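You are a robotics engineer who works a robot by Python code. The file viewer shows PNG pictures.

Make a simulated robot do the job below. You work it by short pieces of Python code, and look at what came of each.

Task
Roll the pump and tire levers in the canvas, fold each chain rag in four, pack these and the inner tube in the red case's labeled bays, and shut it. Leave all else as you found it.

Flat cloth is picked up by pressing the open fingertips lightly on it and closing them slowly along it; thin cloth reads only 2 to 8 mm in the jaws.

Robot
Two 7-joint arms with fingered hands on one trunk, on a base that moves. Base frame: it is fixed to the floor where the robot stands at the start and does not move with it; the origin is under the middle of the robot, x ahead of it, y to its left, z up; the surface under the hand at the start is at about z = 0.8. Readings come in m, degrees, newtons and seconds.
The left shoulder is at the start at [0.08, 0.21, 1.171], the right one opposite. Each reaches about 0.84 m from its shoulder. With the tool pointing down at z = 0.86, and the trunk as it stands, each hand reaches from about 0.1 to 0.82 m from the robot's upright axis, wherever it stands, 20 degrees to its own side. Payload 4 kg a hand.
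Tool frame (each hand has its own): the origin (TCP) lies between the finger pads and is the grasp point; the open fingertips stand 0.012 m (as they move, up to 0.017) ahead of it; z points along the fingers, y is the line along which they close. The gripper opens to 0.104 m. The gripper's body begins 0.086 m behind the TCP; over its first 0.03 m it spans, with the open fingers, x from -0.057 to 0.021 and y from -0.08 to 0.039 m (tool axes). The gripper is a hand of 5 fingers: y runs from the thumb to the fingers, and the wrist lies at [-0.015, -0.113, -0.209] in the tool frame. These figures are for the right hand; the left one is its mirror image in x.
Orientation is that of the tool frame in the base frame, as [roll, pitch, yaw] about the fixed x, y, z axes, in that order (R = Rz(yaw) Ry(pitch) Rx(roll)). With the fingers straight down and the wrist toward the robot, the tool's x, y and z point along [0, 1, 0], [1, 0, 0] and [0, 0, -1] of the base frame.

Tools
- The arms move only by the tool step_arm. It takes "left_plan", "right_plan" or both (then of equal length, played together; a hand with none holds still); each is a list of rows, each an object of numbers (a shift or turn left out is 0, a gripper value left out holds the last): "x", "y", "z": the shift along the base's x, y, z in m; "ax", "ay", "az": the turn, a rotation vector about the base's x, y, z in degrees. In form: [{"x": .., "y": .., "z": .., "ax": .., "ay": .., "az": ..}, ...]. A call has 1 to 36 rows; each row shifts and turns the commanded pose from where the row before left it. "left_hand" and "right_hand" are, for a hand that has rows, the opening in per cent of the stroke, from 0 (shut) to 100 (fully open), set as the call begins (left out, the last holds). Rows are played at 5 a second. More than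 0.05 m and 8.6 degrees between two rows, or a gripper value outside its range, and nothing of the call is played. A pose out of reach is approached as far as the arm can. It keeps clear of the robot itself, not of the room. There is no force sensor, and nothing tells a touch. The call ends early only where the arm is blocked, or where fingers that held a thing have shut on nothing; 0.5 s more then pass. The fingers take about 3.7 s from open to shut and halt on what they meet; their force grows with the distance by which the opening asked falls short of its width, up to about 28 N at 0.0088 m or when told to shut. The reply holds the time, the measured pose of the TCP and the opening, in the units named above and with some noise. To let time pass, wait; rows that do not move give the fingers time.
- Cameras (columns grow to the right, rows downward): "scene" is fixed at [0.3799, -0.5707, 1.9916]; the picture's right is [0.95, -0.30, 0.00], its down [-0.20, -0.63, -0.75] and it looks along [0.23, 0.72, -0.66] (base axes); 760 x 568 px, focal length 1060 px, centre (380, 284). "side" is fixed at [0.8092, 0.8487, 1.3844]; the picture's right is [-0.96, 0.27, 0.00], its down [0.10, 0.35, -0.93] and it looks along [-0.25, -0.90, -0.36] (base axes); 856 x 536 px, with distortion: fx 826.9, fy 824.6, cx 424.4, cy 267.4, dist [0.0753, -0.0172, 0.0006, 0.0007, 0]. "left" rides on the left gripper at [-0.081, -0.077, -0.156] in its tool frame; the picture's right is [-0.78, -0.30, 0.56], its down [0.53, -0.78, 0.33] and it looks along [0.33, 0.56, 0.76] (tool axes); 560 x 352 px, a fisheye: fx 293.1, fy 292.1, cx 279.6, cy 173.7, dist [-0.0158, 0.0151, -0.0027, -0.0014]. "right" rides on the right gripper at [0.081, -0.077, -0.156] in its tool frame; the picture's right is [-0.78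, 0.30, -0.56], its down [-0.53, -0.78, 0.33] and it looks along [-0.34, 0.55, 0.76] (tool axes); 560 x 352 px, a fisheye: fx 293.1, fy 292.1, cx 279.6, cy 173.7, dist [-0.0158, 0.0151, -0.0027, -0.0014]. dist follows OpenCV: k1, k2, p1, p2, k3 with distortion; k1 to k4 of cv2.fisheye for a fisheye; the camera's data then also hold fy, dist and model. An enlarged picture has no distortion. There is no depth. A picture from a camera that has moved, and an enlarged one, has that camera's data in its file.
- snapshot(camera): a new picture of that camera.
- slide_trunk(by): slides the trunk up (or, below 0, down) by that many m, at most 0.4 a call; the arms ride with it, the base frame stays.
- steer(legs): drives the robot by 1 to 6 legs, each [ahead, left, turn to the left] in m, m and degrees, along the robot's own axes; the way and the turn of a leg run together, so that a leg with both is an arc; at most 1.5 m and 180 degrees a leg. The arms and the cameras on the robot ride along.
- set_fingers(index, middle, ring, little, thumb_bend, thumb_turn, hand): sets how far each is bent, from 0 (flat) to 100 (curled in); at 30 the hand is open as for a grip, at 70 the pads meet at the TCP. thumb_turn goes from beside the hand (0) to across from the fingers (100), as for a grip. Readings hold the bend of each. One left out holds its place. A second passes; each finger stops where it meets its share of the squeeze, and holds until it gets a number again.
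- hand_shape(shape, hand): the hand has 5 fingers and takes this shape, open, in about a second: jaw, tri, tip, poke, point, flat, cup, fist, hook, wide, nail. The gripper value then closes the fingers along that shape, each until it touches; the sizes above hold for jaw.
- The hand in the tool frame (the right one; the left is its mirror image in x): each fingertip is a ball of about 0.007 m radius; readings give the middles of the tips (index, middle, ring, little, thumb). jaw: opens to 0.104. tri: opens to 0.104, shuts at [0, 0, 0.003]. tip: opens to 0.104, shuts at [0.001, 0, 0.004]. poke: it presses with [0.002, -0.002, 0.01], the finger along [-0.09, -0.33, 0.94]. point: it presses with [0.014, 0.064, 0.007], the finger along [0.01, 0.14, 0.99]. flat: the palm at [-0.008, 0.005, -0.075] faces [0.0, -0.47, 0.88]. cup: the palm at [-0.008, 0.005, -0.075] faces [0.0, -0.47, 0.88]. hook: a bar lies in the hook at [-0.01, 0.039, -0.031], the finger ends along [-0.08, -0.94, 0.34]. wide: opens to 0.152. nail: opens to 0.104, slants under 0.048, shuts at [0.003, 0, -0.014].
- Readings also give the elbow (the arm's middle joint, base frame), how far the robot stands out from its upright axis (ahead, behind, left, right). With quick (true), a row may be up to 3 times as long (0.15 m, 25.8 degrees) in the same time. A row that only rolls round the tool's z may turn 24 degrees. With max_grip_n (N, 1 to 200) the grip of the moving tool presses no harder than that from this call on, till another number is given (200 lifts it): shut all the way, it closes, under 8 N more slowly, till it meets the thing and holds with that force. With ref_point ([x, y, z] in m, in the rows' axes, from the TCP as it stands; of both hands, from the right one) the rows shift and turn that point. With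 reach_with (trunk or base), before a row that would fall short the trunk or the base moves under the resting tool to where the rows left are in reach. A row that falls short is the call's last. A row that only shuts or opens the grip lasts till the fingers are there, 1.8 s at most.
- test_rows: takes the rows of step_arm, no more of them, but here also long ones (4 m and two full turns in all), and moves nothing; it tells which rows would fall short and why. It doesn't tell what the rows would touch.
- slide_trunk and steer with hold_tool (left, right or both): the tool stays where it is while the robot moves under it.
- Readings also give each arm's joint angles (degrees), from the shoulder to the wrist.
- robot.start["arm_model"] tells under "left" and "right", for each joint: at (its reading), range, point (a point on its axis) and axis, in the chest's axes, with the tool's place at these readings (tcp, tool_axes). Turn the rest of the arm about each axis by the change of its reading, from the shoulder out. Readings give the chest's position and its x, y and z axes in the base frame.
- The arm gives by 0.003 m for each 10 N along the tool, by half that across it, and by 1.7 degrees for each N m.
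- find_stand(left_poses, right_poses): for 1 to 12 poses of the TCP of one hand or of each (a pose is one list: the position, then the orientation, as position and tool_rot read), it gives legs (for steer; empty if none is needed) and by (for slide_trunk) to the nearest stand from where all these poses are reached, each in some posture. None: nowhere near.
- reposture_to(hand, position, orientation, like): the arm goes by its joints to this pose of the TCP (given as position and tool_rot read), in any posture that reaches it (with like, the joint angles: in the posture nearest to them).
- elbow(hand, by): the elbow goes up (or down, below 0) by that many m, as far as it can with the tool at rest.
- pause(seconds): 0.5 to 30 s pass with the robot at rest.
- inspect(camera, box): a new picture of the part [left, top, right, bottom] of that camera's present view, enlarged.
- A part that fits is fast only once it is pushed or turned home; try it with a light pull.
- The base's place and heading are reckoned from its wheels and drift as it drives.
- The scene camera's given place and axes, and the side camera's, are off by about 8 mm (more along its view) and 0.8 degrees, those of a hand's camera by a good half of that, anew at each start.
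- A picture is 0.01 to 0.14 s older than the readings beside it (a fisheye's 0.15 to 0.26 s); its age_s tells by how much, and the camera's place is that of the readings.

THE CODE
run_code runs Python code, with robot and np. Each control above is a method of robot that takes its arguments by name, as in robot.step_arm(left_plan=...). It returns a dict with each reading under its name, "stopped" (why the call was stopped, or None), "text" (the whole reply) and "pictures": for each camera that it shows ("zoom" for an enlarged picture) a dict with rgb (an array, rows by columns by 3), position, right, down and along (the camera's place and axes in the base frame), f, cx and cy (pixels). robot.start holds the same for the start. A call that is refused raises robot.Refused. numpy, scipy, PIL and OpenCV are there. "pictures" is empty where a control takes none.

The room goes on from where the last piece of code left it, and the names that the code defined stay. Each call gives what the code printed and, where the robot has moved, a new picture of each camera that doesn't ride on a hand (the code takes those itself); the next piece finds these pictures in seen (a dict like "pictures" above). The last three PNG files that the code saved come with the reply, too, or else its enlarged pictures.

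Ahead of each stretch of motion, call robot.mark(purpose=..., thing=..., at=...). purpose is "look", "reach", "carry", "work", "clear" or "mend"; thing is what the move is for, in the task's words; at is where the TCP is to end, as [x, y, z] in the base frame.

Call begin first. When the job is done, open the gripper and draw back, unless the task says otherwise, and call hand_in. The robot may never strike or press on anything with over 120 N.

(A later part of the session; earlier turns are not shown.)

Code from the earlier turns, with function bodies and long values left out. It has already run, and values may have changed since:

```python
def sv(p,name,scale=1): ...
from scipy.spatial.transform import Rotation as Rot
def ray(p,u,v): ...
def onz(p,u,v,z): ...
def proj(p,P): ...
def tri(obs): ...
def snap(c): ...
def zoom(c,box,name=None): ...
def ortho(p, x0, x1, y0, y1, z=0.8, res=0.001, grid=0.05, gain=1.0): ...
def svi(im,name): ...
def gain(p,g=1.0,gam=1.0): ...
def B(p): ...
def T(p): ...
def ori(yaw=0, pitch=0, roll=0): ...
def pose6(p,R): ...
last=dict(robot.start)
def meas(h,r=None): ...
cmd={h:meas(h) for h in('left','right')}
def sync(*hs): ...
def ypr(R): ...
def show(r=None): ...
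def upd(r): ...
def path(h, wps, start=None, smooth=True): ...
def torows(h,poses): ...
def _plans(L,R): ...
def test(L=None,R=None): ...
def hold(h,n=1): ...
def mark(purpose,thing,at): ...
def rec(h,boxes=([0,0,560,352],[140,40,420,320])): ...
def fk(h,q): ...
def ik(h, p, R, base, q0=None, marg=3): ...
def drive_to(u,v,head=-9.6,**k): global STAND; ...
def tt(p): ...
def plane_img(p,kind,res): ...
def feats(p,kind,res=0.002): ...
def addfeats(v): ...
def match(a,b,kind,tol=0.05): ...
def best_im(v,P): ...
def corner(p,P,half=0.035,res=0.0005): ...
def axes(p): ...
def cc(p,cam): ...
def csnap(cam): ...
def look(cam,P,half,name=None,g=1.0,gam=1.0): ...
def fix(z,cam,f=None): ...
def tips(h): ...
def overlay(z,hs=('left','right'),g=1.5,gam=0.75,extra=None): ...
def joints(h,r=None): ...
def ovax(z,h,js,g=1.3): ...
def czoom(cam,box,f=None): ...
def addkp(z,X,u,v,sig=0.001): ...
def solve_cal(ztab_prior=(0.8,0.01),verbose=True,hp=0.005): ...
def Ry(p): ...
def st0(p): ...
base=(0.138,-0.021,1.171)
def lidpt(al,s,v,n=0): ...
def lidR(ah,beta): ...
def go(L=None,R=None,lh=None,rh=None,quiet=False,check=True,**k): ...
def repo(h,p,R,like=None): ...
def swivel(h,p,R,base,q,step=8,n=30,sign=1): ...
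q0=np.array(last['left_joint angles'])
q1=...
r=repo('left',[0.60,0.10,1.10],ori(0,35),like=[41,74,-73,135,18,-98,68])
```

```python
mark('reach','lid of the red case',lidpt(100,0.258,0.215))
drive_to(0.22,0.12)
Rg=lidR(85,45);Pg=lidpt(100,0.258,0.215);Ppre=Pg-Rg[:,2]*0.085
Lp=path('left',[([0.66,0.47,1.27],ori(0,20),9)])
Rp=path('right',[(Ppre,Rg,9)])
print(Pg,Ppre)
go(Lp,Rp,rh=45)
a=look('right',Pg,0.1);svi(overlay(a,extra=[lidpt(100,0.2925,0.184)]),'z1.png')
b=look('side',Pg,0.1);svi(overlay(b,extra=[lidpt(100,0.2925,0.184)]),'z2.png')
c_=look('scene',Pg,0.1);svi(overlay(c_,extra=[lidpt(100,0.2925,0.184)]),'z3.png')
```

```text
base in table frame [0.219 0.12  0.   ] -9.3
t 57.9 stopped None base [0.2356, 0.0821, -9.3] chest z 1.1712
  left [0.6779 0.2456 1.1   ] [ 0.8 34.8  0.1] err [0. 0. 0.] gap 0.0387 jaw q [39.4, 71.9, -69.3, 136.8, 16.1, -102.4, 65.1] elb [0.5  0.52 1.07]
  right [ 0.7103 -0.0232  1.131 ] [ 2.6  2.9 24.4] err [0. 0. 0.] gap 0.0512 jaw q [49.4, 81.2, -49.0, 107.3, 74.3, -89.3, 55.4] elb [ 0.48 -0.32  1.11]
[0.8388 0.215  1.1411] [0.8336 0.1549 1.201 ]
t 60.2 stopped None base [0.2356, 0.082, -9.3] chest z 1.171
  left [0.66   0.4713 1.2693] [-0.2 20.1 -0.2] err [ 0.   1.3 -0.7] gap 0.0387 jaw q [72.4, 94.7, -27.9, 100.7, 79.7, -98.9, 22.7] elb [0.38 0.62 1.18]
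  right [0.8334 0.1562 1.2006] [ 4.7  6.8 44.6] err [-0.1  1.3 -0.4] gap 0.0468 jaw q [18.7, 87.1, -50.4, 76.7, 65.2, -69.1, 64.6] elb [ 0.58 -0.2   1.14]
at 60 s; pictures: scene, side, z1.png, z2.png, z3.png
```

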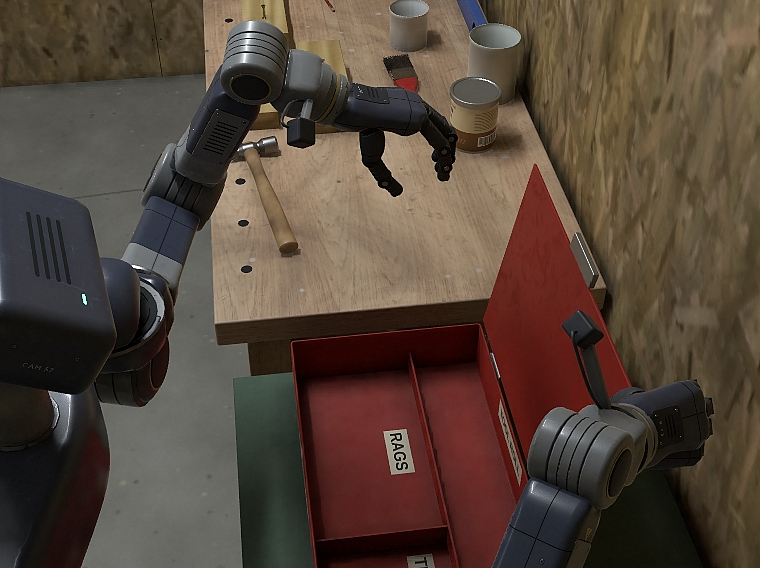

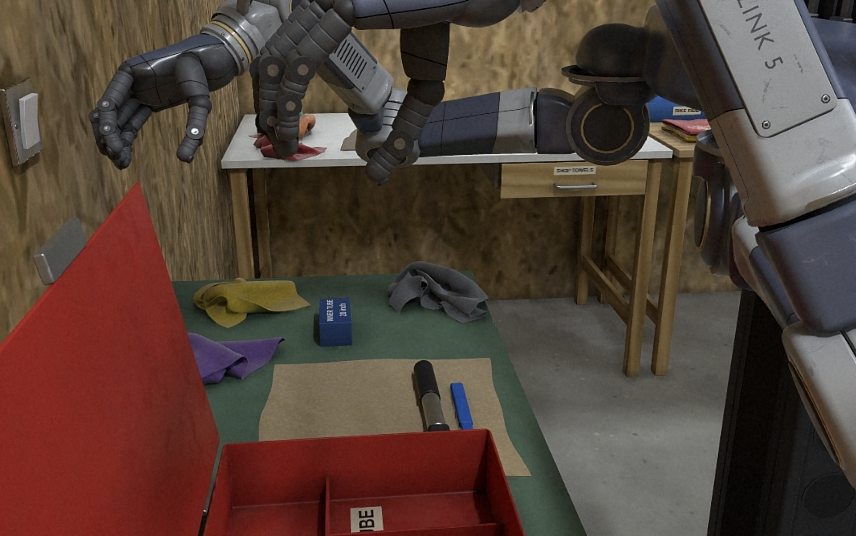

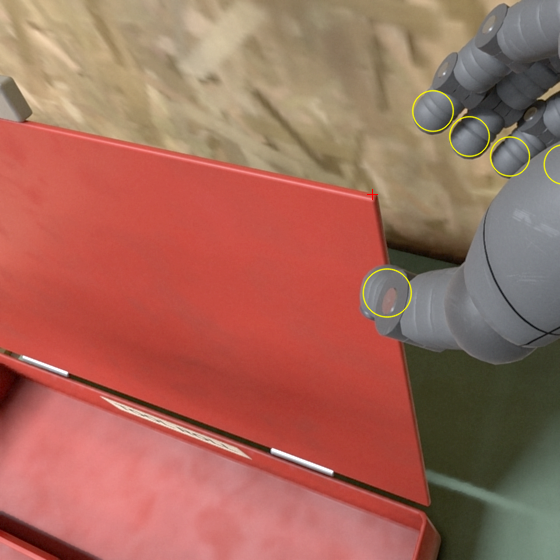

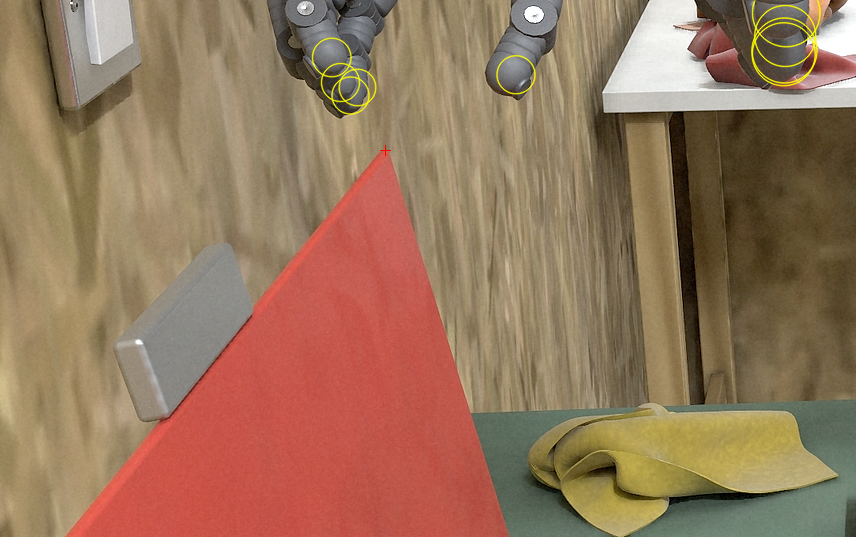

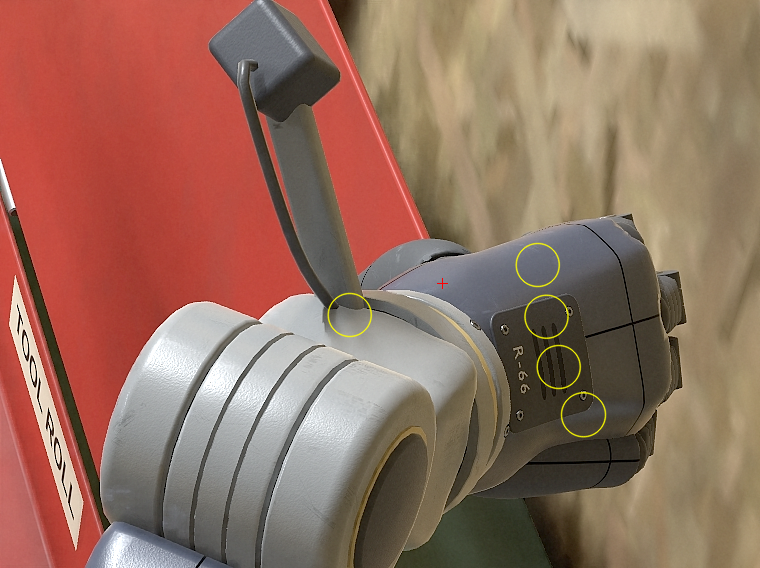

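```python
def curbase():
    c=T(last['chest position']);return (c[0]-0.0033,c[1]-0.001,c[2],last['robot x, y, heading'][2]+9.6)
def sim(h,poses,q=None,b=None,every=3):
    b=b or curbase();q=np.array(q if q is not None else last[h+'_joint angles'],float)
    Rb=Rot.from_euler('z',b[3] if len(b)>3 else 0,degrees=True).as_matrix()
    for k,(p,R) in enumerate(poses):
        pc=Rb.T@(p-np.array(b[:3]))-[0.004,0.001,0];Rc=Rb.T@R
        def err(q):
            a,bb,_=fk(h,q);return np.r_[(a-pc),Rot.from_matrix(bb@Rc.T).as_rotvec()*0.3]
        for _ in range(4):
            e=err(q);Jm=np.stack([(err(q+np.eye(7)[i]*0.01)-e)/0.01 for i in range(7)],1);q=q-np.linalg.pinv(Jm)@e
        if k%every==every-1 or k==len(poses)-1:
            pts=fk(h,q)[2]@Rb.T+b[:3];print('  ',k,p.round(3),q.round(0),'elb',pts[3].round(2),'wr',pts[5].round(2))
    return q
def swing(a0,a1,h0,h1,b0,b1,n,s=0.258,v=0.215):
    t=np.linspace(0,1,n+1)[1:];t=0.5*t+0.5*(3*t**2-2*t**3)
    return [(lidpt(a0+(a1-a0)*x,s,v),lidR(h0+(h1-h0)*x,b0+(b1-b0)*x)) for x in t]
ins=path('right',[(Pg,lidR(88,45),4)])
for h1,b1 in[(45,45),(50,65),(50,80)]:
    print(h1,b1);sw=swing(100,28,88,h1,45,b1,15);sim('right',ins+sw,every=5);test(R=ins+sw)
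```

```text
45 45
   4 [0.826 0.215 1.143] [ 13.  82. -57.  77.  57. -64.  72.] elb [ 0.58 -0.17  1.12] wr [0.7  0.06 1.27]
   9 [0.718 0.215 1.134] [ 20.  74. -64. 110.  34. -67.  90.] elb [ 0.56 -0.21  1.08] wr [0.56 0.06 1.23]
   14 [0.608 0.215 1.066] [ 25.  54. -93. 131. -16. -72. 102.] elb [ 0.51 -0.21  1.  ] wr [0.43 0.06 1.11]
   18 [0.566 0.215 1.008] [  33.   46. -122.  128.  -51.  -71.  113.] elb [ 0.47 -0.23  0.97] wr [0.38 0.06 1.02]
right_plan 19 max step 0.027 max turn 3.6
every row is in reach
right fingertips at the last pose, as now bent (base frame): [[0.616, 0.12, 1.031], [0.622, 0.107, 1.023], [0.626, 0.092, 1.017], [0.625, 0.072, 1.017], [0.573, 0.122, 0.984]]
50 65
   4 [0.826 0.215 1.143] [ 13.  81. -56.  77.  57. -63.  72.] elb [ 0.58 -0.17  1.11] wr [0.7  0.05 1.27]
   9 [0.718 0.215 1.134] [ 22.  68. -63. 110.  35. -61.  89.] elb [ 0.54 -0.21  1.05] wr [0.57 0.04 1.21]
   14 [0.608 0.215 1.066] [ 44.  33. -95. 129.  -9. -42.  88.] elb [ 0.4  -0.22  0.92] wr [0.46 0.02 1.08]
   18 [0.566 0.215 1.008] [  93.   24. -145.  124.  -46.  -12.  103.] elb [ 0.28 -0.23  0.9 ] wr [0.43 0.02 0.99]
right_plan 19 max step 0.027 max turn 3.6
every row is in reach
right fingertips at the last pose, as now bent (base frame): [[0.616, 0.119, 1.031], [0.625, 0.11, 1.019], [0.631, 0.099, 1.01], [0.635, 0.08, 1.004], [0.571, 0.123, 0.987]]
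50 80
   4 [0.826 0.215 1.143] [ 13.  81. -56.  78.  57. -63.  72.] elb [ 0.58 -0.17  1.11] wr [0.7  0.05 1.27]
   9 [0.718 0.215 1.134] [ 24.  62. -62. 110.  34. -55.  87.] elb [ 0.53 -0.21  1.02] wr [0.58 0.03 1.2 ]
   14 [0.608 0.215 1.066] [  59.   26. -102.  124.    6.  -21.   74.] elb [ 0.35 -0.22  0.9 ] wr [0.48 0.01 1.05]
   18 [0.566 0.215 1.008] [  91.   24. -138.  114.   -2.   11.   71.] elb [ 0.28 -0.23  0.9 ] wr [0.46 0.01 0.95]
right_plan 19 max step 0.027 max turn 4.3
every row is in reach
right fingertips at the last pose, as now bent (base frame): [[0.615, 0.118, 1.032], [0.625, 0.113, 1.02], [0.633, 0.105, 1.008], [0.641, 0.089, 1.0], [0.571, 0.123, 0.987]]
at 60 s; pictures: scene, side
```

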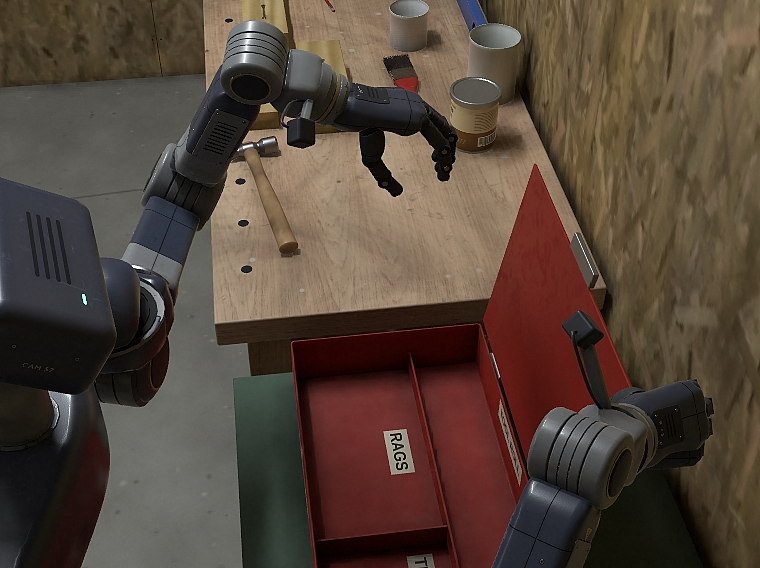

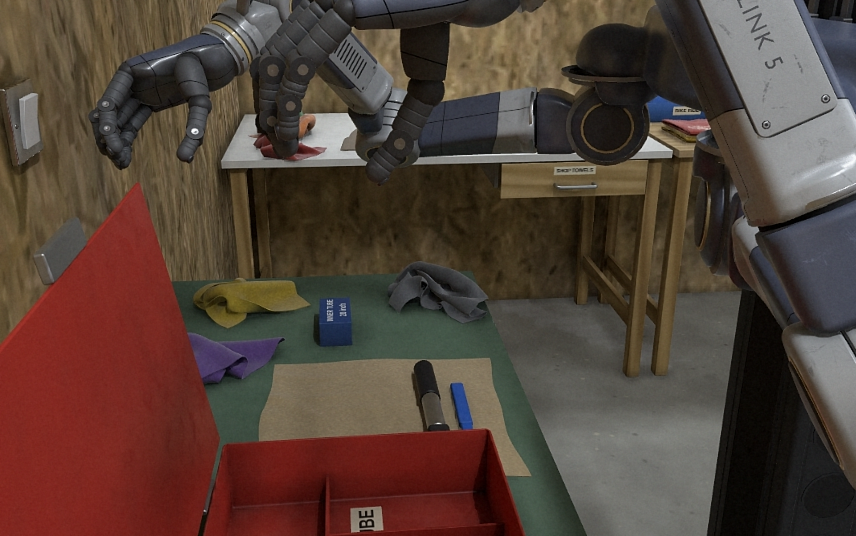

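```python
mark('reach','lid of the red case',Pg)
go(path('right',[(Pg+[0.002,0,0],lidR(88,45),6)]),rh=22,quiet=True)
mark('work','lid of the red case',lidpt(28,0.258,0.215))
SW=swing(100,28,88,45,45,45,20)
go(None,SW[:9]);print(tips('right'))
a=look('right',meas('right')[0],0.1);svi(overlay(a),'z1.png')
b=look('side',meas('right')[0],0.1);svi(overlay(b),'z2.png')
c_=look('scene',[0.9,0.45,0.8],0.2,'z3.png',1.5,0.8)
```

```text
left hand would fall short: row 1, 2, 3, 4, 5, 6 (row 1: the arm would meet the other arm; short by 0.032 m and 4.0 degrees; the last pose is in reach with the trunk moved by -0.1 m; with reach_with the robot looks for a place from which the rows are in reach)
left fingertips at the last pose, as now bent (base frame): [[0.892, 0.065, 1.135], [0.894, 0.077, 1.147], [0.895, 0.085, 1.161], [0.897, 0.088, 1.181], [0.837, 0.078, 1.138]]
Traceback (most recent call last):
  File "code50", line 3, in <module>
    go(path('right',[(Pg+[0.002,0,0],lidR(88,45),6)]),rh=22,quiet=True)
    ~~^^^^^^^^^^^^^^^^^^^^^^^^^^^^^^^^^^^^^^^^^^^^^^^^^^^^^^^^^^^^^^^^^
  File "code38", line 6, in go
    if not t.startswith('every row is in reach'): print(t[:700]);raise RuntimeError('rows not in reach; nothing moved')
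                                                                 ^^^^^^^^^^^^^^^^^^^^^^^^^^^^^^^^^^^^^^^^^^^^^^^^^^^^^^
RuntimeError: rows not in reach; nothing moved
at 60 s; pictures: scene, side
```

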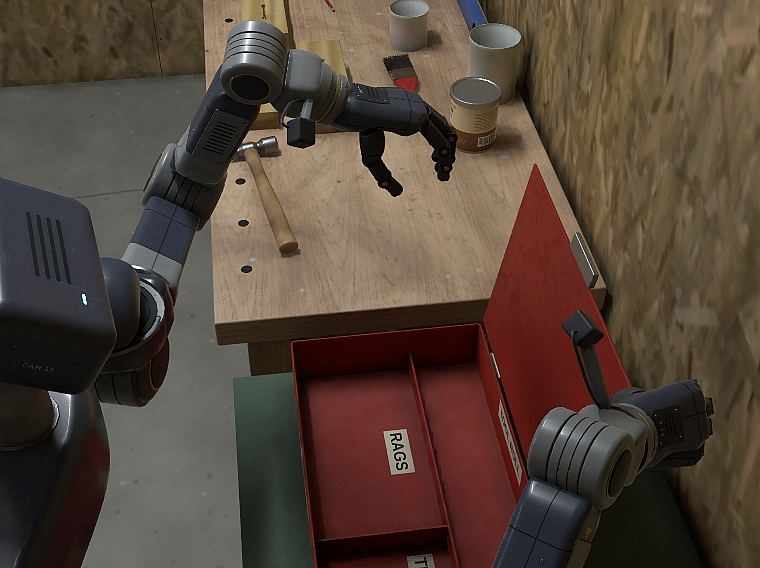

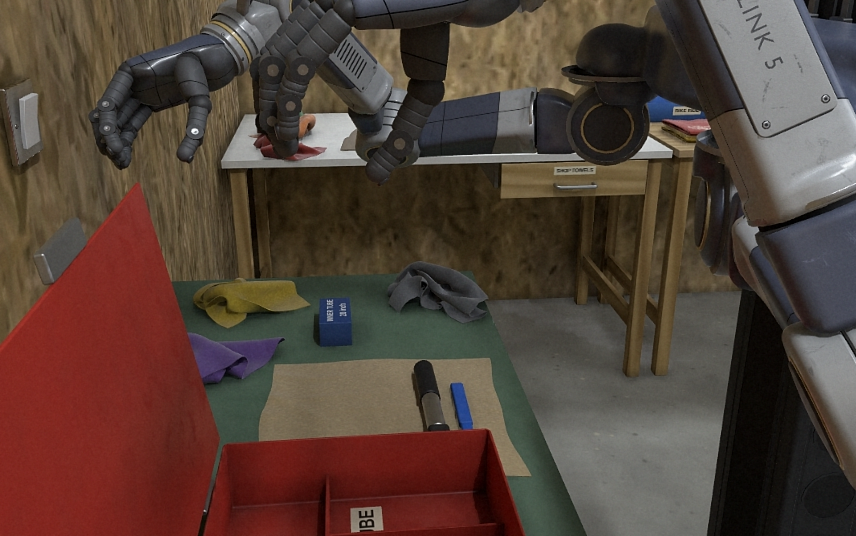

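```python
_go=go
def go(*,L=None,R=None,**k):
    for h,ps in(('left',L),('right',R)):
        if ps: assert np.linalg.norm(ps[0][0]-cmd[h][0])<(0.15 if k.get('quick') else 0.05),'path does not start at the '+h+' hand'
    return _go(L,R,**k)
mark('reach','lid of the red case',Pg)
go(R=path('right',[(Pg+[0.002,0,0],lidR(88,45),6)]),rh=22,quiet=True)
mark('work','lid of the red case',lidpt(28,0.258,0.215))
SW=swing(100,28,88,45,45,45,20)
go(R=SW[:9]);print(tips('right'))
a=look('right',meas('right')[0],0.1);svi(overlay(a),'z1.png')
b=look('side',meas('right')[0],0.1);svi(overlay(b),'z2.png')
c_=look('scene',[0.9,0.45,0.8],0.2,'z3.png',1.5,0.8)
```

```text
t 64.8 stopped None base [0.2355, 0.082, -9.3] chest z 1.1702
  left [0.66  0.471 1.27 ] [-0.1 20.2 -0.1] err [0. 1. 0.] gap 0.0387 jaw q [72.3, 94.8, -27.9, 100.5, 79.6, -98.9, 22.7] elb [0.38 0.62 1.18]
  right [0.6993 0.2136 1.1272] [19.2 28.2 41.6] err [-0.1 -1.4  0.2] gap 0.0232 jaw q [20.4, 71.3, -65.7, 115.2, 28.1, -69.5, 92.0] elb [ 0.56 -0.21  1.07]
[[0.7169 0.2201 1.1352]
 [0.7198 0.2087 1.1233]
 [0.7235 0.1948 1.1163]
 [0.7265 0.1755 1.1139]
 [0.6821 0.2156 1.1182]]
at 65 s; pictures: scene, side, z1.png, z2.png, z3.png
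```

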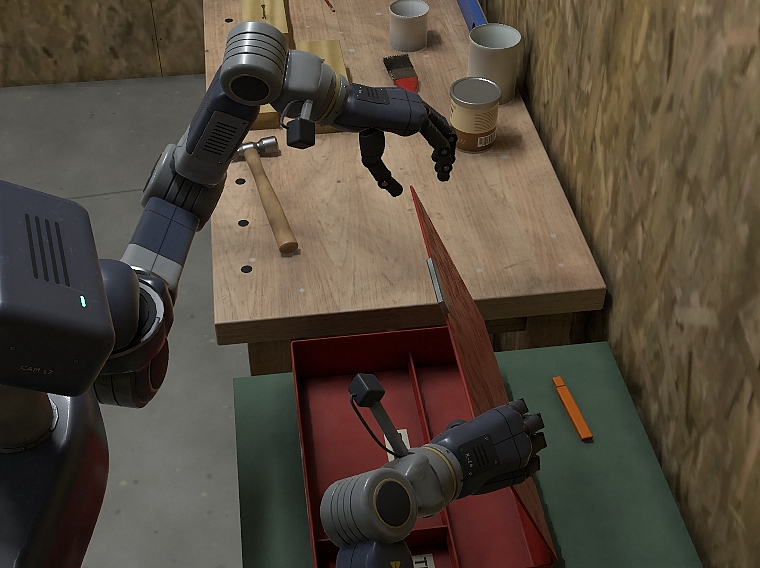

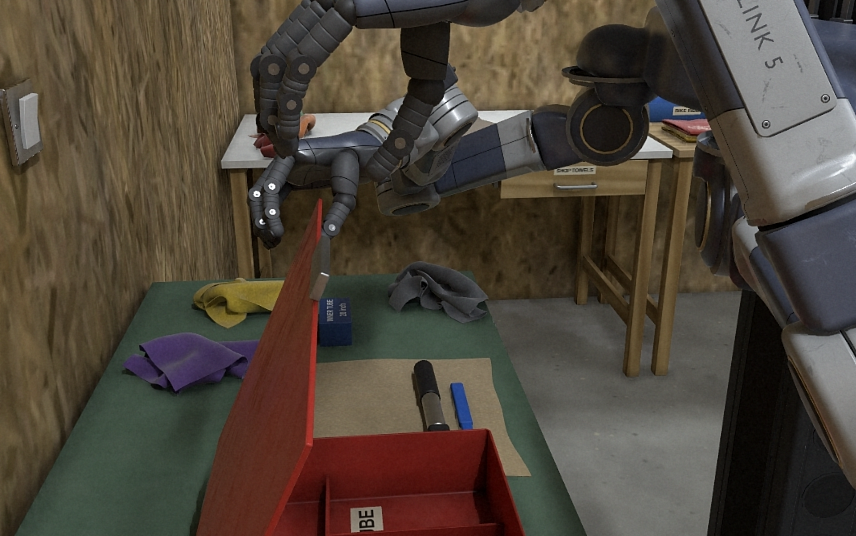

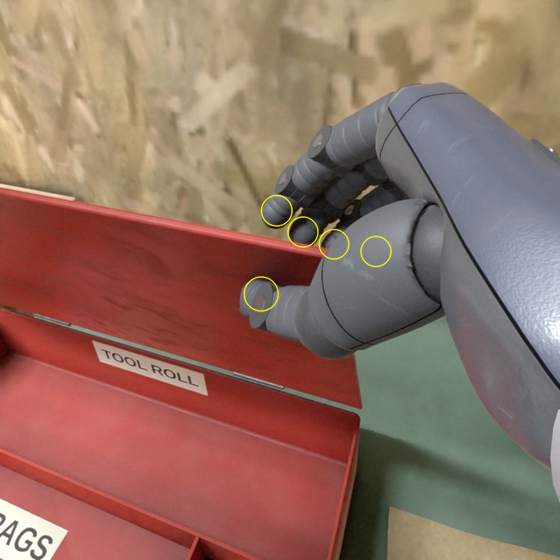

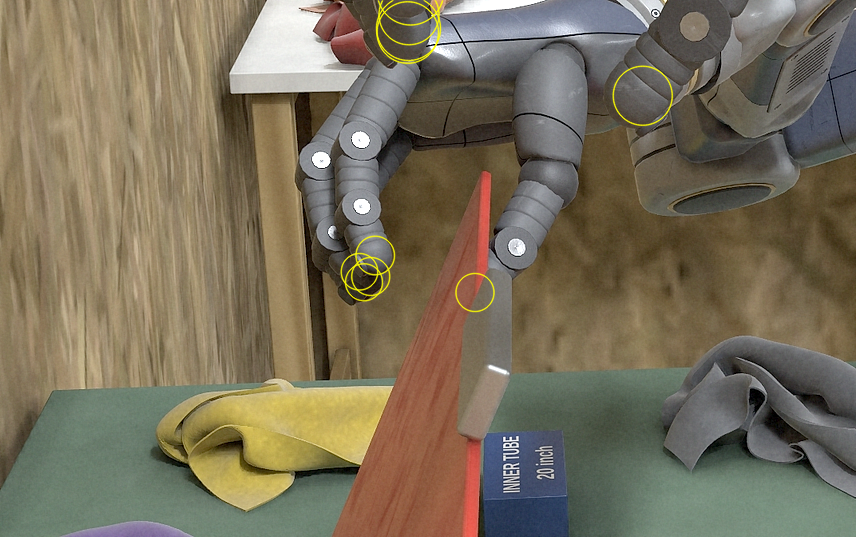

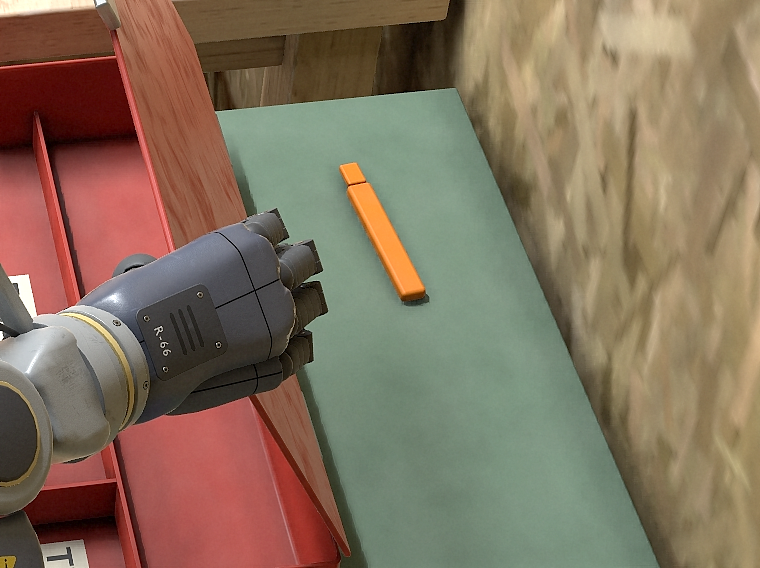

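```python
go(R=SW[9:]);print(tips('right'))
c_=look('scene',[0.9,0.47,0.8],0.12)
svi(ortho(c_,0.8,1.0,0.35,0.62,z=0.807,res=0.0004,grid=0.02,gain=1.2),'z1.png')
b=look('left',[0.9,0.47,0.8],0.12)
svi(ortho(b,0.8,1.0,0.35,0.62,z=0.807,res=0.0004,grid=0.02,gain=1.2),'z2.png')
PUR_S=look('side',[0.87,-0.14,0.82],0.12,'z3.png',1.5,0.8)
```

```text
t 67.3 stopped None base [0.2356, 0.082, -9.3] chest z 1.1714
  left [0.6602 0.4709 1.2698] [-0.1 20.2 -0.1] err [ 0.2  0.9 -0.2] gap 0.0387 jaw q [72.3, 94.6, -28.0, 100.7, 79.4, -98.8, 22.7] elb [0.38 0.62 1.18]
  right [0.5659 0.2136 1.0083] [35.2 54.9 30.1] err [-0.3 -1.4  0.2] gap 0.0236 jaw q [32.8, 46.2, -122.5, 128.3, -51.7, -71.3, 113.1] elb [ 0.48 -0.23  0.97]
[[0.5787 0.2201 1.0229]
 [0.5862 0.2087 1.0133]
 [0.5925 0.1948 1.0084]
 [0.5962 0.1755 1.0075]
 [0.5539 0.2156 0.993 ]]
at 67 s; pictures: scene, side, z1.png, z2.png, z3.png
```

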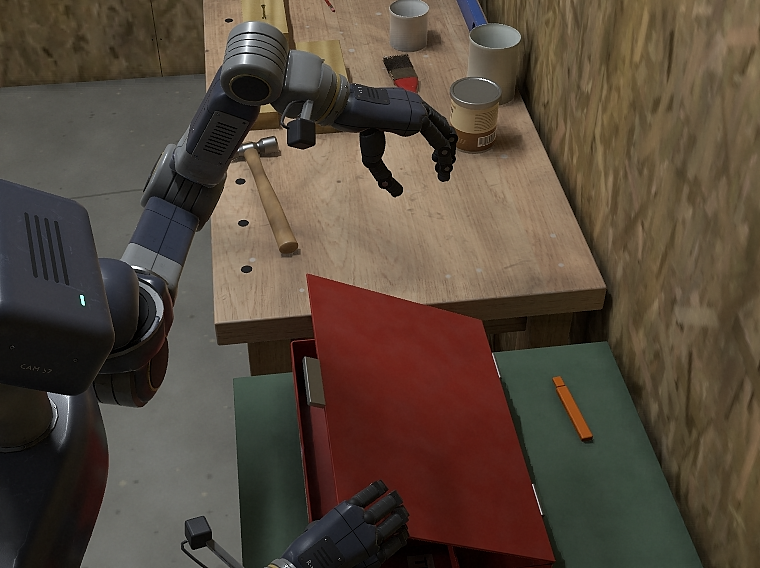

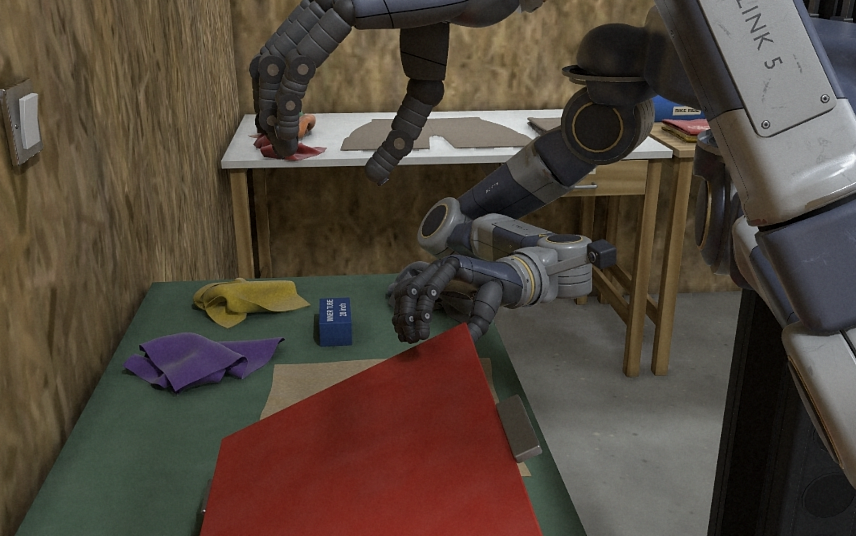

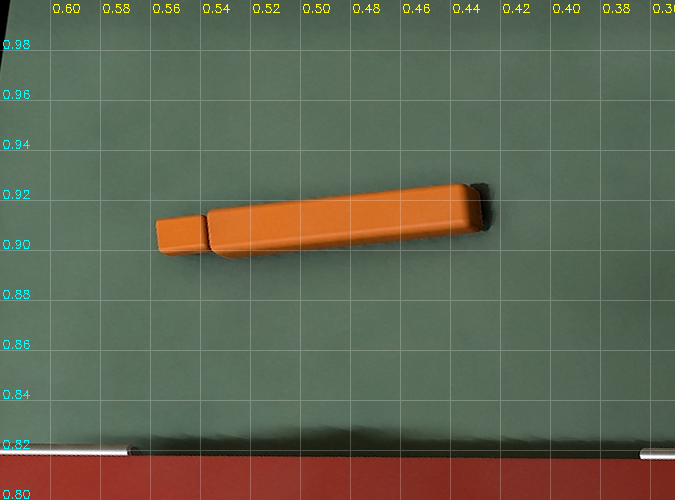

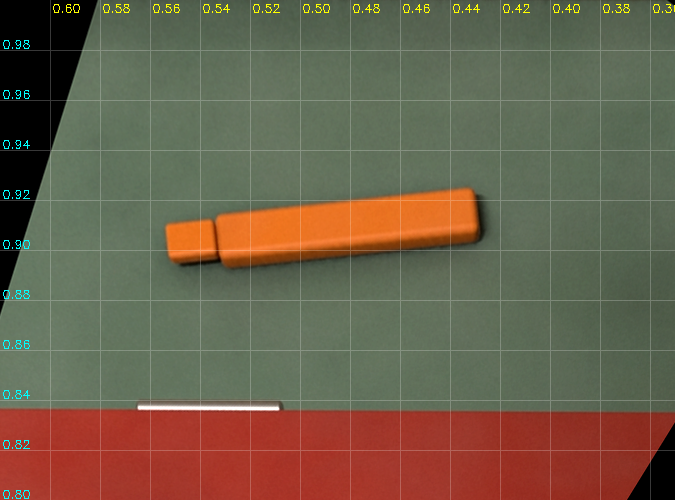

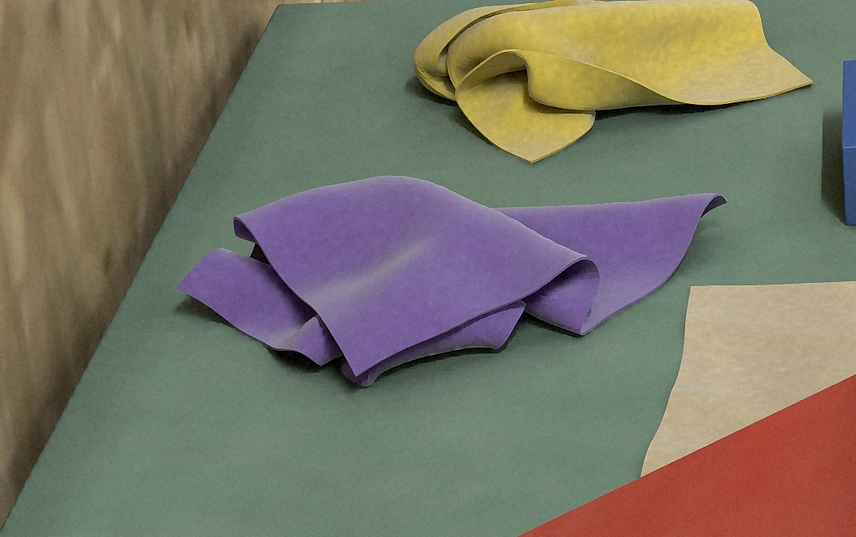

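```python
Lp=path('left',[([0.82,0.478,1.08],ori(4,10),7),([0.905,0.48,0.87],ori(5,0),7)])
Lp2=path('left',[([0.910,0.48,0.811],None,4)],start=Lp[-1])
sim('left',Lp+Lp2,every=3);test(Lp+Lp2);
```

```text
2 [0.739 0.474 1.191] [ 65.  87. -43.  96.  67. -89.  21.] elb [0.4  0.6  1.14] wr [0.57 0.48 1.36]
   5 [0.803 0.477 1.108] [ 59.  80. -53.  88.  58. -81.  20.] elb [0.43 0.59 1.11] wr [0.65 0.48 1.29]
   8 [0.85  0.479 1.022] [ 53.  75. -60.  77.  53. -72.  18.] elb [0.45 0.57 1.08] wr [0.71 0.48 1.22]
   11 [0.888 0.48  0.932] [ 46.  70. -63.  62.  50. -63.  14.] elb [0.47 0.54 1.06] wr [0.76 0.48 1.14]
   14 [0.906 0.48  0.855] [ 39.  66. -65.  48.  51. -55.   9.] elb [0.49 0.51 1.05] wr [0.79 0.48 1.06]
   17 [0.91  0.48  0.811] [ 37.  64. -65.  42.  50. -49.   7.] elb [0.49 0.5  1.03] wr [0.79 0.48 1.02]
left_plan 18 max step 0.0379 max turn 1.5
every row is in reach
left fingertips at the last pose, as now bent (base frame): [[1.004, 0.312, 0.807], [1.006, 0.329, 0.807], [1.007, 0.345, 0.811], [1.01, 0.361, 0.823], [0.948, 0.323, 0.808]]
at 67 s; pictures: scene, side
```

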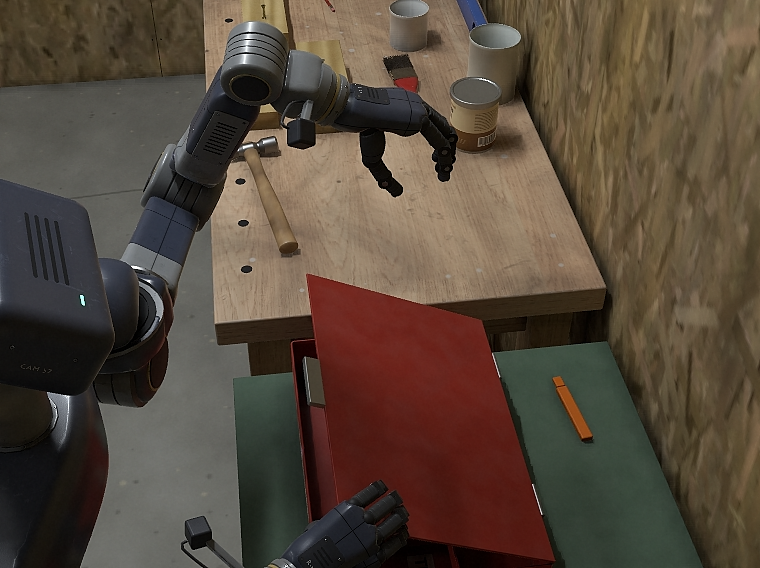

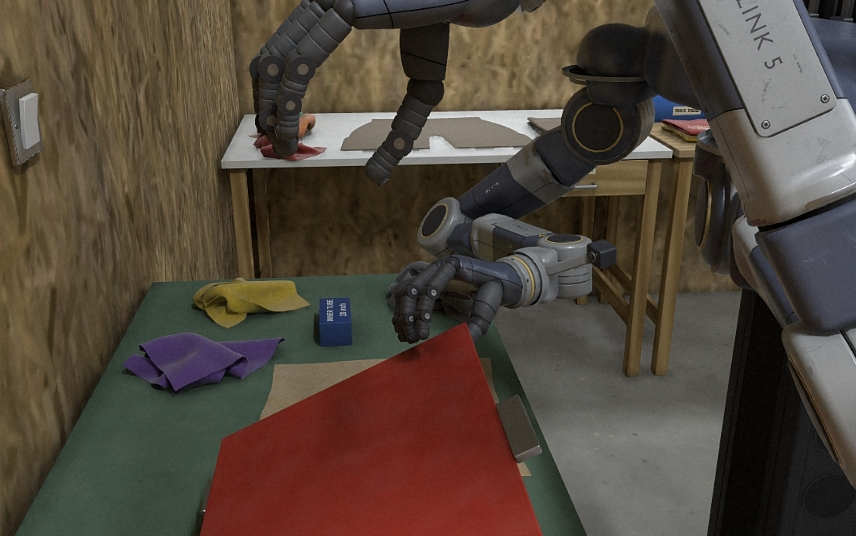

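```python
mark('reach','orange tire lever',[0.910,0.48,0.811])
upd(robot.elbow(hand='left',by=0.13));show()
sim('left',Lp+Lp2,every=3)
```

```text
t 68.3 stopped None base [0.2356, 0.082, -9.3] chest z 1.1715
  left [0.6607 0.471  1.2696] [-0.1 20.1 -0.1] err [ 0.7  1.  -0.4] gap 0.0387 jaw q [84.2, 102.4, -38.2, 100.6, 91.3, -84.6, 23.8] elb [0.31 0.62 1.22]
  right [0.5663 0.2142 1.0083] [35.3 54.8 30.1] err [ 0.1 -0.8  0.2] gap 0.0245 jaw q [32.7, 46.2, -122.3, 128.3, -51.3, -71.2, 113.0] elb [ 0.48 -0.23  0.97]
   2 [0.739 0.474 1.191] [ 74.  97. -55.  96.  79. -76.  25.] elb [0.35 0.62 1.2 ] wr [0.57 0.48 1.36]
   5 [0.803 0.477 1.108] [ 65.  92. -67.  88.  70. -69.  26.] elb [0.4  0.61 1.17] wr [0.65 0.48 1.29]
   8 [0.85  0.479 1.022] [ 57.  85. -75.  77.  65. -63.  24.] elb [0.44 0.59 1.14] wr [0.71 0.48 1.22]
   11 [0.888 0.48  0.932] [ 49.  79. -80.  62.  63. -56.  20.] elb [0.47 0.56 1.11] wr [0.76 0.48 1.14]
   14 [0.906 0.48  0.855] [ 42.  73. -81.  48.  63. -49.  14.] elb [0.49 0.53 1.08] wr [0.79 0.48 1.06]
   17 [0.91  0.48  0.811] [ 39.  69. -82.  42.  63. -44.  12.] elb [0.5  0.52 1.06] wr [0.79 0.48 1.02]
at 68 s; pictures: scene, side
```

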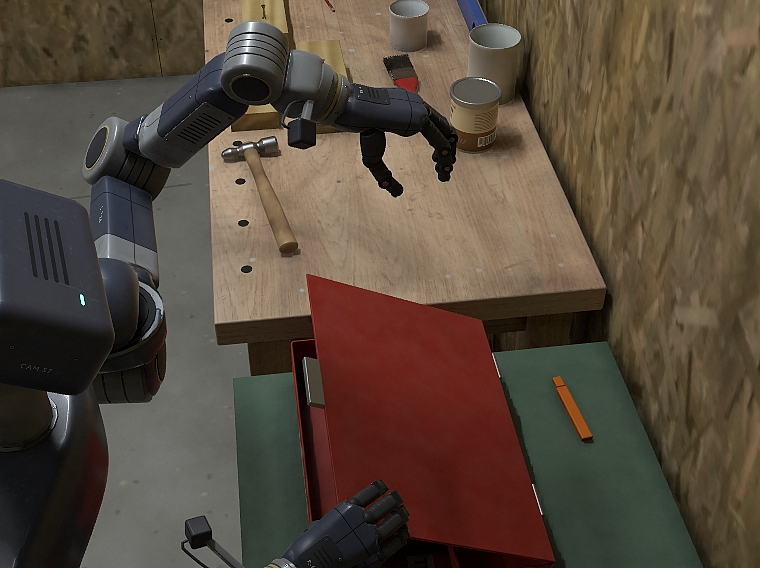

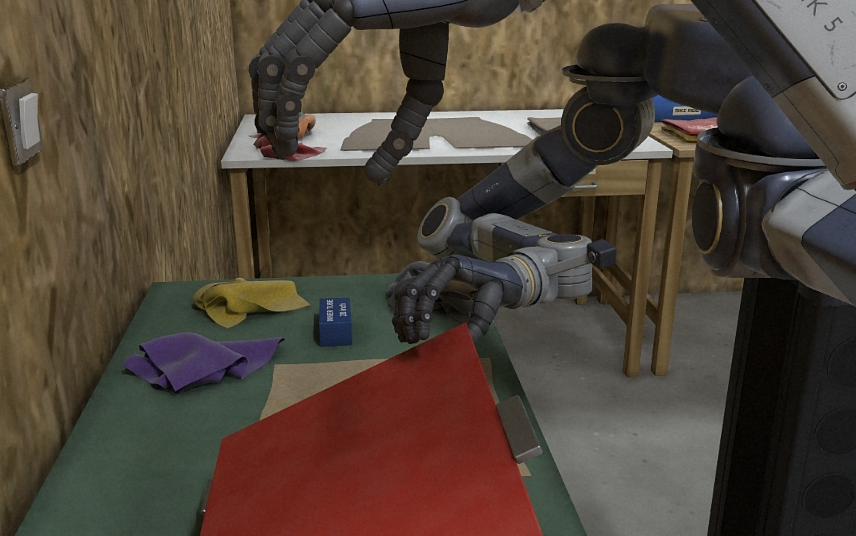

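```python
go(L=path('left',[([0.82,0.478,1.10],ori(4,10),6),([0.90,0.48,0.93],ori(5,2),6)]))
r=upd(robot.elbow(hand='left',by=0.12));show();print(r['text'][:200])
sim('left',path('left',[([0.910,0.48,0.811],ori(5,0),6)]),every=2)
b=look('left',[0.91,0.487,0.8],0.08)
svi(ortho(b,0.84,0.98,0.4,0.6,z=0.807,res=0.0004,grid=0.02,gain=1.2),'z2.png')
```

```text
t 71.9 stopped None base [0.2356, 0.082, -9.3] chest z 1.1706
  left [0.9007 0.4785 0.9307] [ 4.7  2.  -0.2] err [ 0.7 -1.5  0.7] gap 0.0387 jaw q [46.1, 79.5, -78.6, 57.9, 63.9, -56.1, 17.8] elb [0.49 0.55 1.11]
  right [0.5662 0.2138 1.0084] [35.2 54.8 30.1] err [-0.  -1.2  0.3] gap 0.0236 jaw q [32.6, 46.1, -122.2, 128.5, -51.3, -71.4, 112.7] elb [ 0.48 -0.23  0.97]
t 73.4 stopped None base [0.2356, 0.082, -9.3] chest z 1.1721
  left [0.9008 0.4785 0.9309] [ 4.7  2.1 -0.2] err [ 0.8 -1.5  0.9] gap 0.0387 jaw q [43.0, 100.3, -118.2, 57.9, 100.5, -34.9, 21.9] elb [0.5  0.54 1.24]
  right [0.5662 0.214  1.0084] [35.2 54.8 30.1] err [ 0.  -1.   0.3] gap 0.0242 jaw q [32.9, 45.9, -122.5, 128.3, -51.7, -71.2, 112.9] elb [ 0.48 -0.23  0.97]
time: 73.4
left_position: [0.968, 0.3216, 0.9309]
left_tool_rot: [177.9, 0.2, 85.1]
left_finger_gap: 0.0387
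left_shape: jaw
left_bend: [54.0, 54.0, 54.0, 54.0, 55.0, 100.0]
left_fingertips: [[-0.0062,
   1 [0.903 0.48  0.89 ] [  41.   95. -120.   53.   99.  -33.   21.] elb [0.51 0.54 1.21] wr [0.78 0.48 1.1 ]
   3 [0.907 0.48  0.851] [  39.   90. -121.   49.   99.  -31.   19.] elb [0.52 0.53 1.18] wr [0.79 0.48 1.06]
   5 [0.91  0.48  0.811] [  36.   84. -121.   42.   99.  -29.   16.] elb [0.52 0.52 1.15] wr [0.79 0.48 1.02]
at 73 s; pictures: scene, side, z2.png
```

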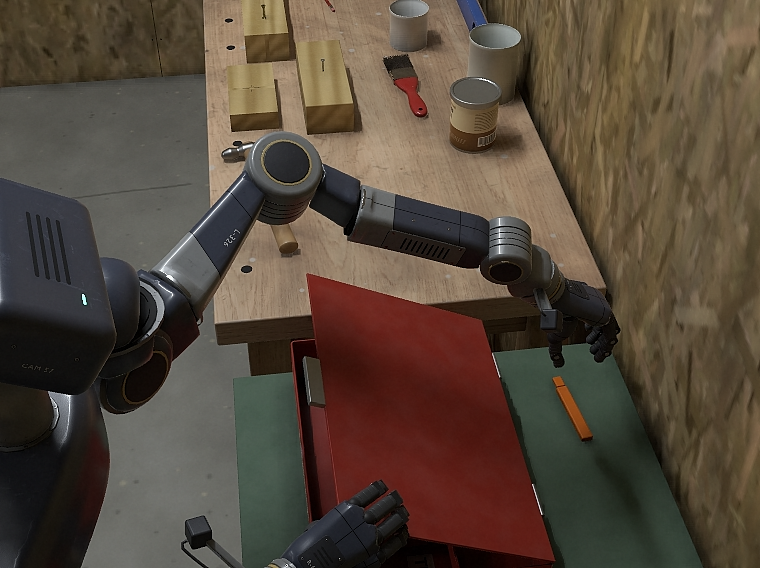

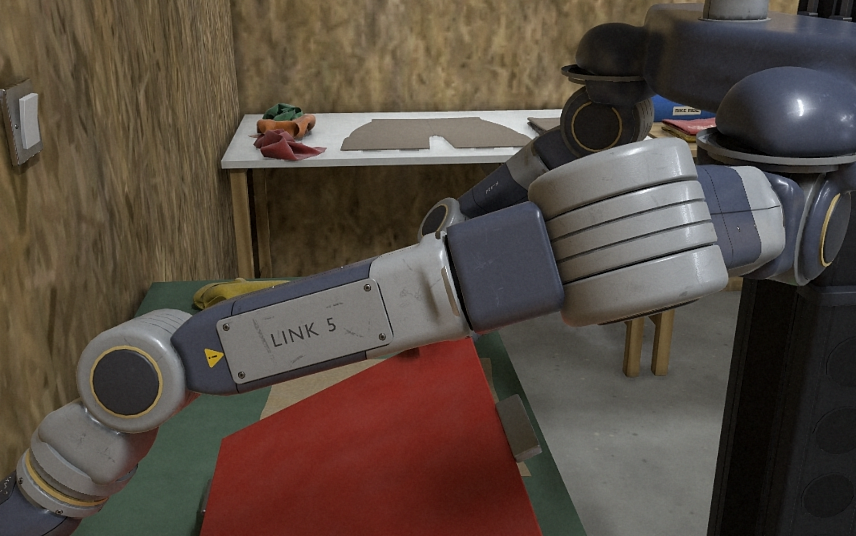

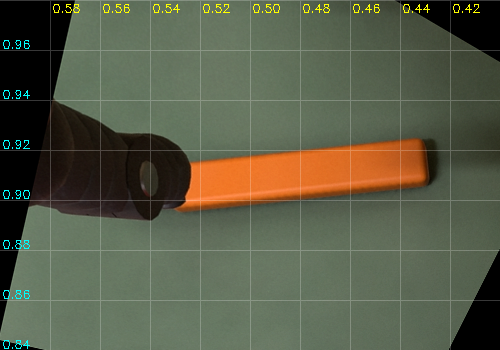

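```python
go(L=path('left',[([0.9105,0.482,0.84],ori(5.5,0),4),([0.911,0.482,0.811],None,3)]),quiet=True)
go(L=hold('left',1),lh=0,max_grip_n=10);print(tips('left'))
mark('carry','orange tire lever',[0.51,0.0,0.83])
go(L=path('left',[([0.911,0.482,0.83],None,2),([0.90,0.48,0.90],None,3)]))
b=look('left',meas('left')[0],0.08,'z1.png',1.2,0.9)
c_=look('scene',meas('left')[0],0.08,'z2.png',1.2,0.9)
```

```text
t 77.2 stopped None base [0.2356, 0.082, -9.3] chest z 1.1707
  left [0.9114 0.4813 0.8131] [ 5.3 -0.  -0.1] err [ 0.4 -0.7  2.1] gap 0.0099 jaw q [36.7, 84.5, -119.8, 43.2, 98.1, -29.5, 16.5] elb [0.53 0.52 1.15]
  right [0.5661 0.2137 1.0084] [35.2 54.8 30.1] err [-0.1 -1.3  0.3] gap 0.0245 jaw q [32.8, 45.9, -122.2, 128.5, -51.4, -71.2, 112.6] elb [ 0.48 -0.23  0.97]
[[0.9226 0.477  0.8077]
 [0.922  0.4936 0.8103]
 [0.9183 0.5093 0.8118]
 [0.9144 0.524  0.8249]
 [0.895  0.48   0.8104]]
t 78.7 stopped None base [0.2355, 0.082, -9.3] chest z 1.1707
  left [0.9007 0.4791 0.9013] [ 5.3 -0.1 -0.1] err [ 0.7 -0.9  1.3] gap 0.0099 jaw q [41.1, 96.9, -119.0, 54.4, 100.5, -35.5, 20.8] elb [0.51 0.54 1.22]
  right [0.566  0.2138 1.0085] [35.2 54.8 30.1] err [-0.2 -1.2  0.4] gap 0.0229 jaw q [32.8, 45.9, -122.2, 128.5, -51.4, -71.2, 112.6] elb [ 0.48 -0.23  0.97]
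at 79 s; pictures: scene, side, z1.png, z2.png
```

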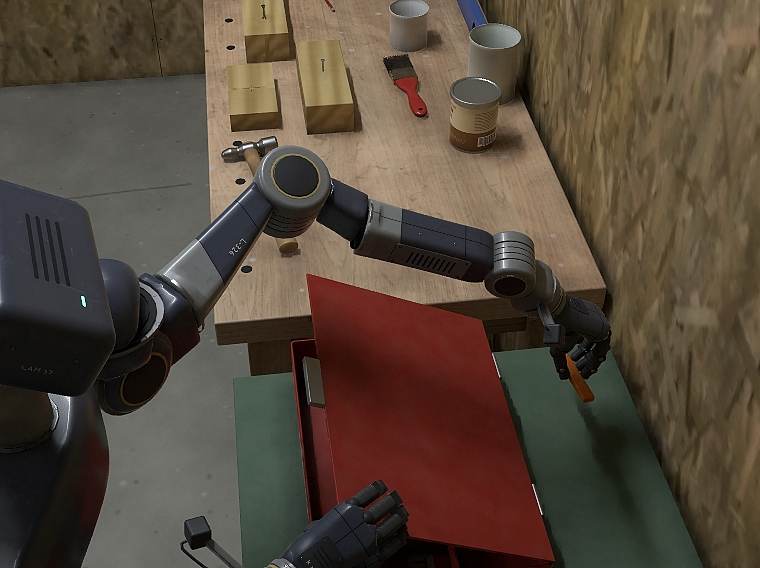

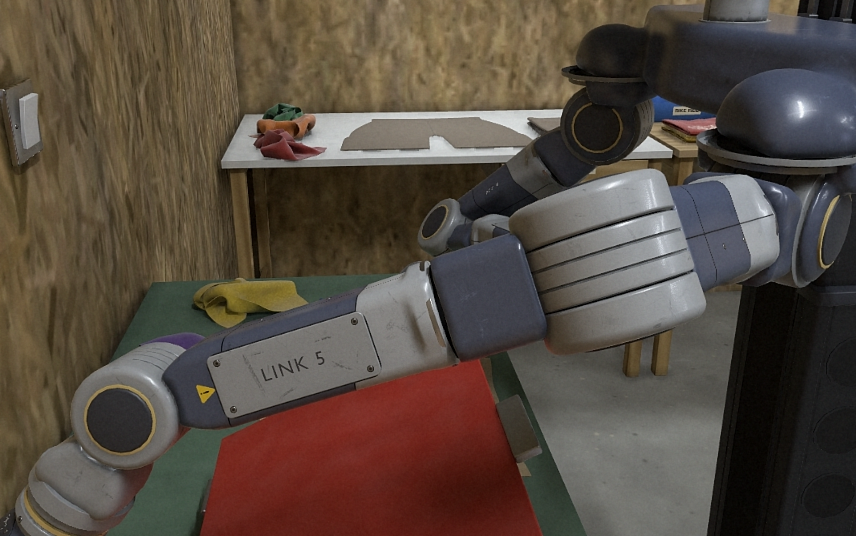

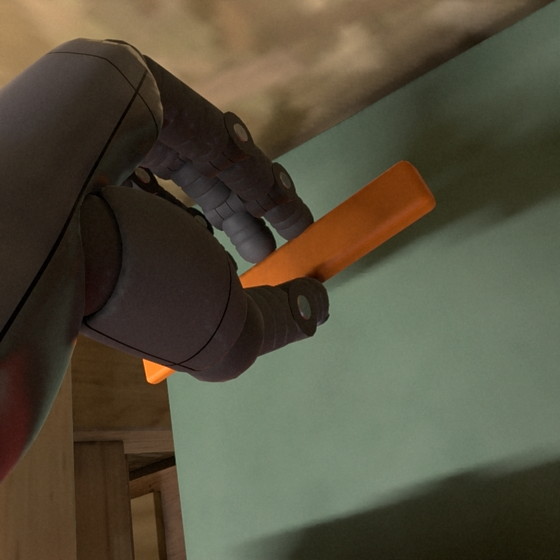

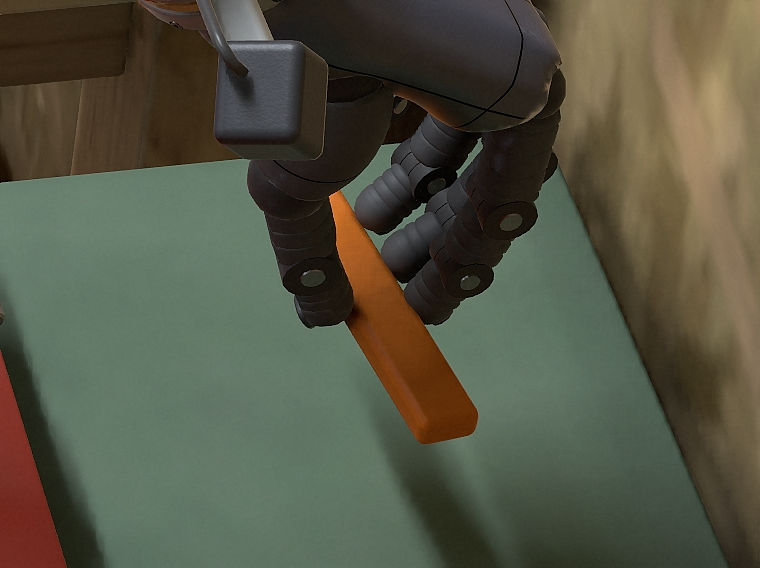

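```python
Lp=path('left',[([0.84,0.46,1.08],ori(0,8),6),([0.68,0.42,1.26],ori(-8,15),7)])
sim('left',Lp)
go(L=Lp)
mark('work','lid of the red case',Pg)
SB=swing(28,100.5,45,88,45,45,20)
go(R=SB);print(tips('right'))
b=look('side',meas('right')[0],0.1);svi(overlay(b,extra=[lidpt(100,0.2925,0.184)]),'z2.png')
```

```text
2 [0.877 0.471 0.993] [  49.  108. -114.   67.  102.  -37.   22.] elb [0.46 0.55 1.27] wr [0.74 0.48 1.19]
   5 [0.84 0.46 1.08] [  58.  119. -106.   78.  107.  -39.   21.] elb [0.41 0.56 1.32] wr [0.69 0.47 1.27]
   8 [0.785 0.445 1.161] [ 72. 128. -92.  87. 116. -43.  16.] elb [0.34 0.56 1.36] wr [0.63 0.47 1.34]
   11 [0.709 0.427 1.236] [ 92. 132. -70.  95. 127. -51.  11.] elb [0.26 0.55 1.37] wr [0.55 0.46 1.41]
   12 [0.68 0.42 1.26] [ 99. 132. -62.  97. 130. -54.   9.] elb [0.24 0.55 1.37] wr [0.52 0.46 1.43]
t 82.9 stopped None base [0.2356, 0.082, -9.3] chest z 1.1717
  left [0.6808 0.4195 1.2607] [-8.3 15.  -0.2] err [ 0.8 -0.5  0.7] gap 0.0102 jaw q [71.0, 101.7, -37.8, 97.1, 89.3, -91.4, 22.8] elb [0.38 0.61 1.22]
  right [0.5662 0.2138 1.0084] [35.3 54.8 30.1] err [-0.  -1.2  0.3] gap 0.0223 jaw q [32.9, 46.0, -122.4, 128.3, -51.5, -71.1, 112.9] elb [ 0.48 -0.23  0.97]
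t 87.4 stopped None base [0.2356, 0.082, -9.3] chest z 1.1709
  left [0.6807 0.4192 1.2609] [-8.3 15.  -0.2] err [ 0.7 -0.8  0.9] gap 0.009 jaw q [71.0, 102.0, -37.6, 97.1, 89.5, -91.6, 23.0] elb [0.38 0.61 1.22]
  right [0.8407 0.2143 1.1411] [ 1.9  2.8 45.1] err [-0.3 -0.7  0.4] gap 0.0245 jaw q [11.1, 81.8, -54.6, 73.3, 58.2, -64.2, 69.0] elb [ 0.58 -0.16  1.12]
[[0.86   0.2209 1.1431]
 [0.859  0.2095 1.1308]
 [0.8602 0.1956 1.123 ]
 [0.8624 0.1764 1.1198]
 [0.8214 0.2163 1.1377]]
at 87 s; pictures: scene, side, z2.png
```

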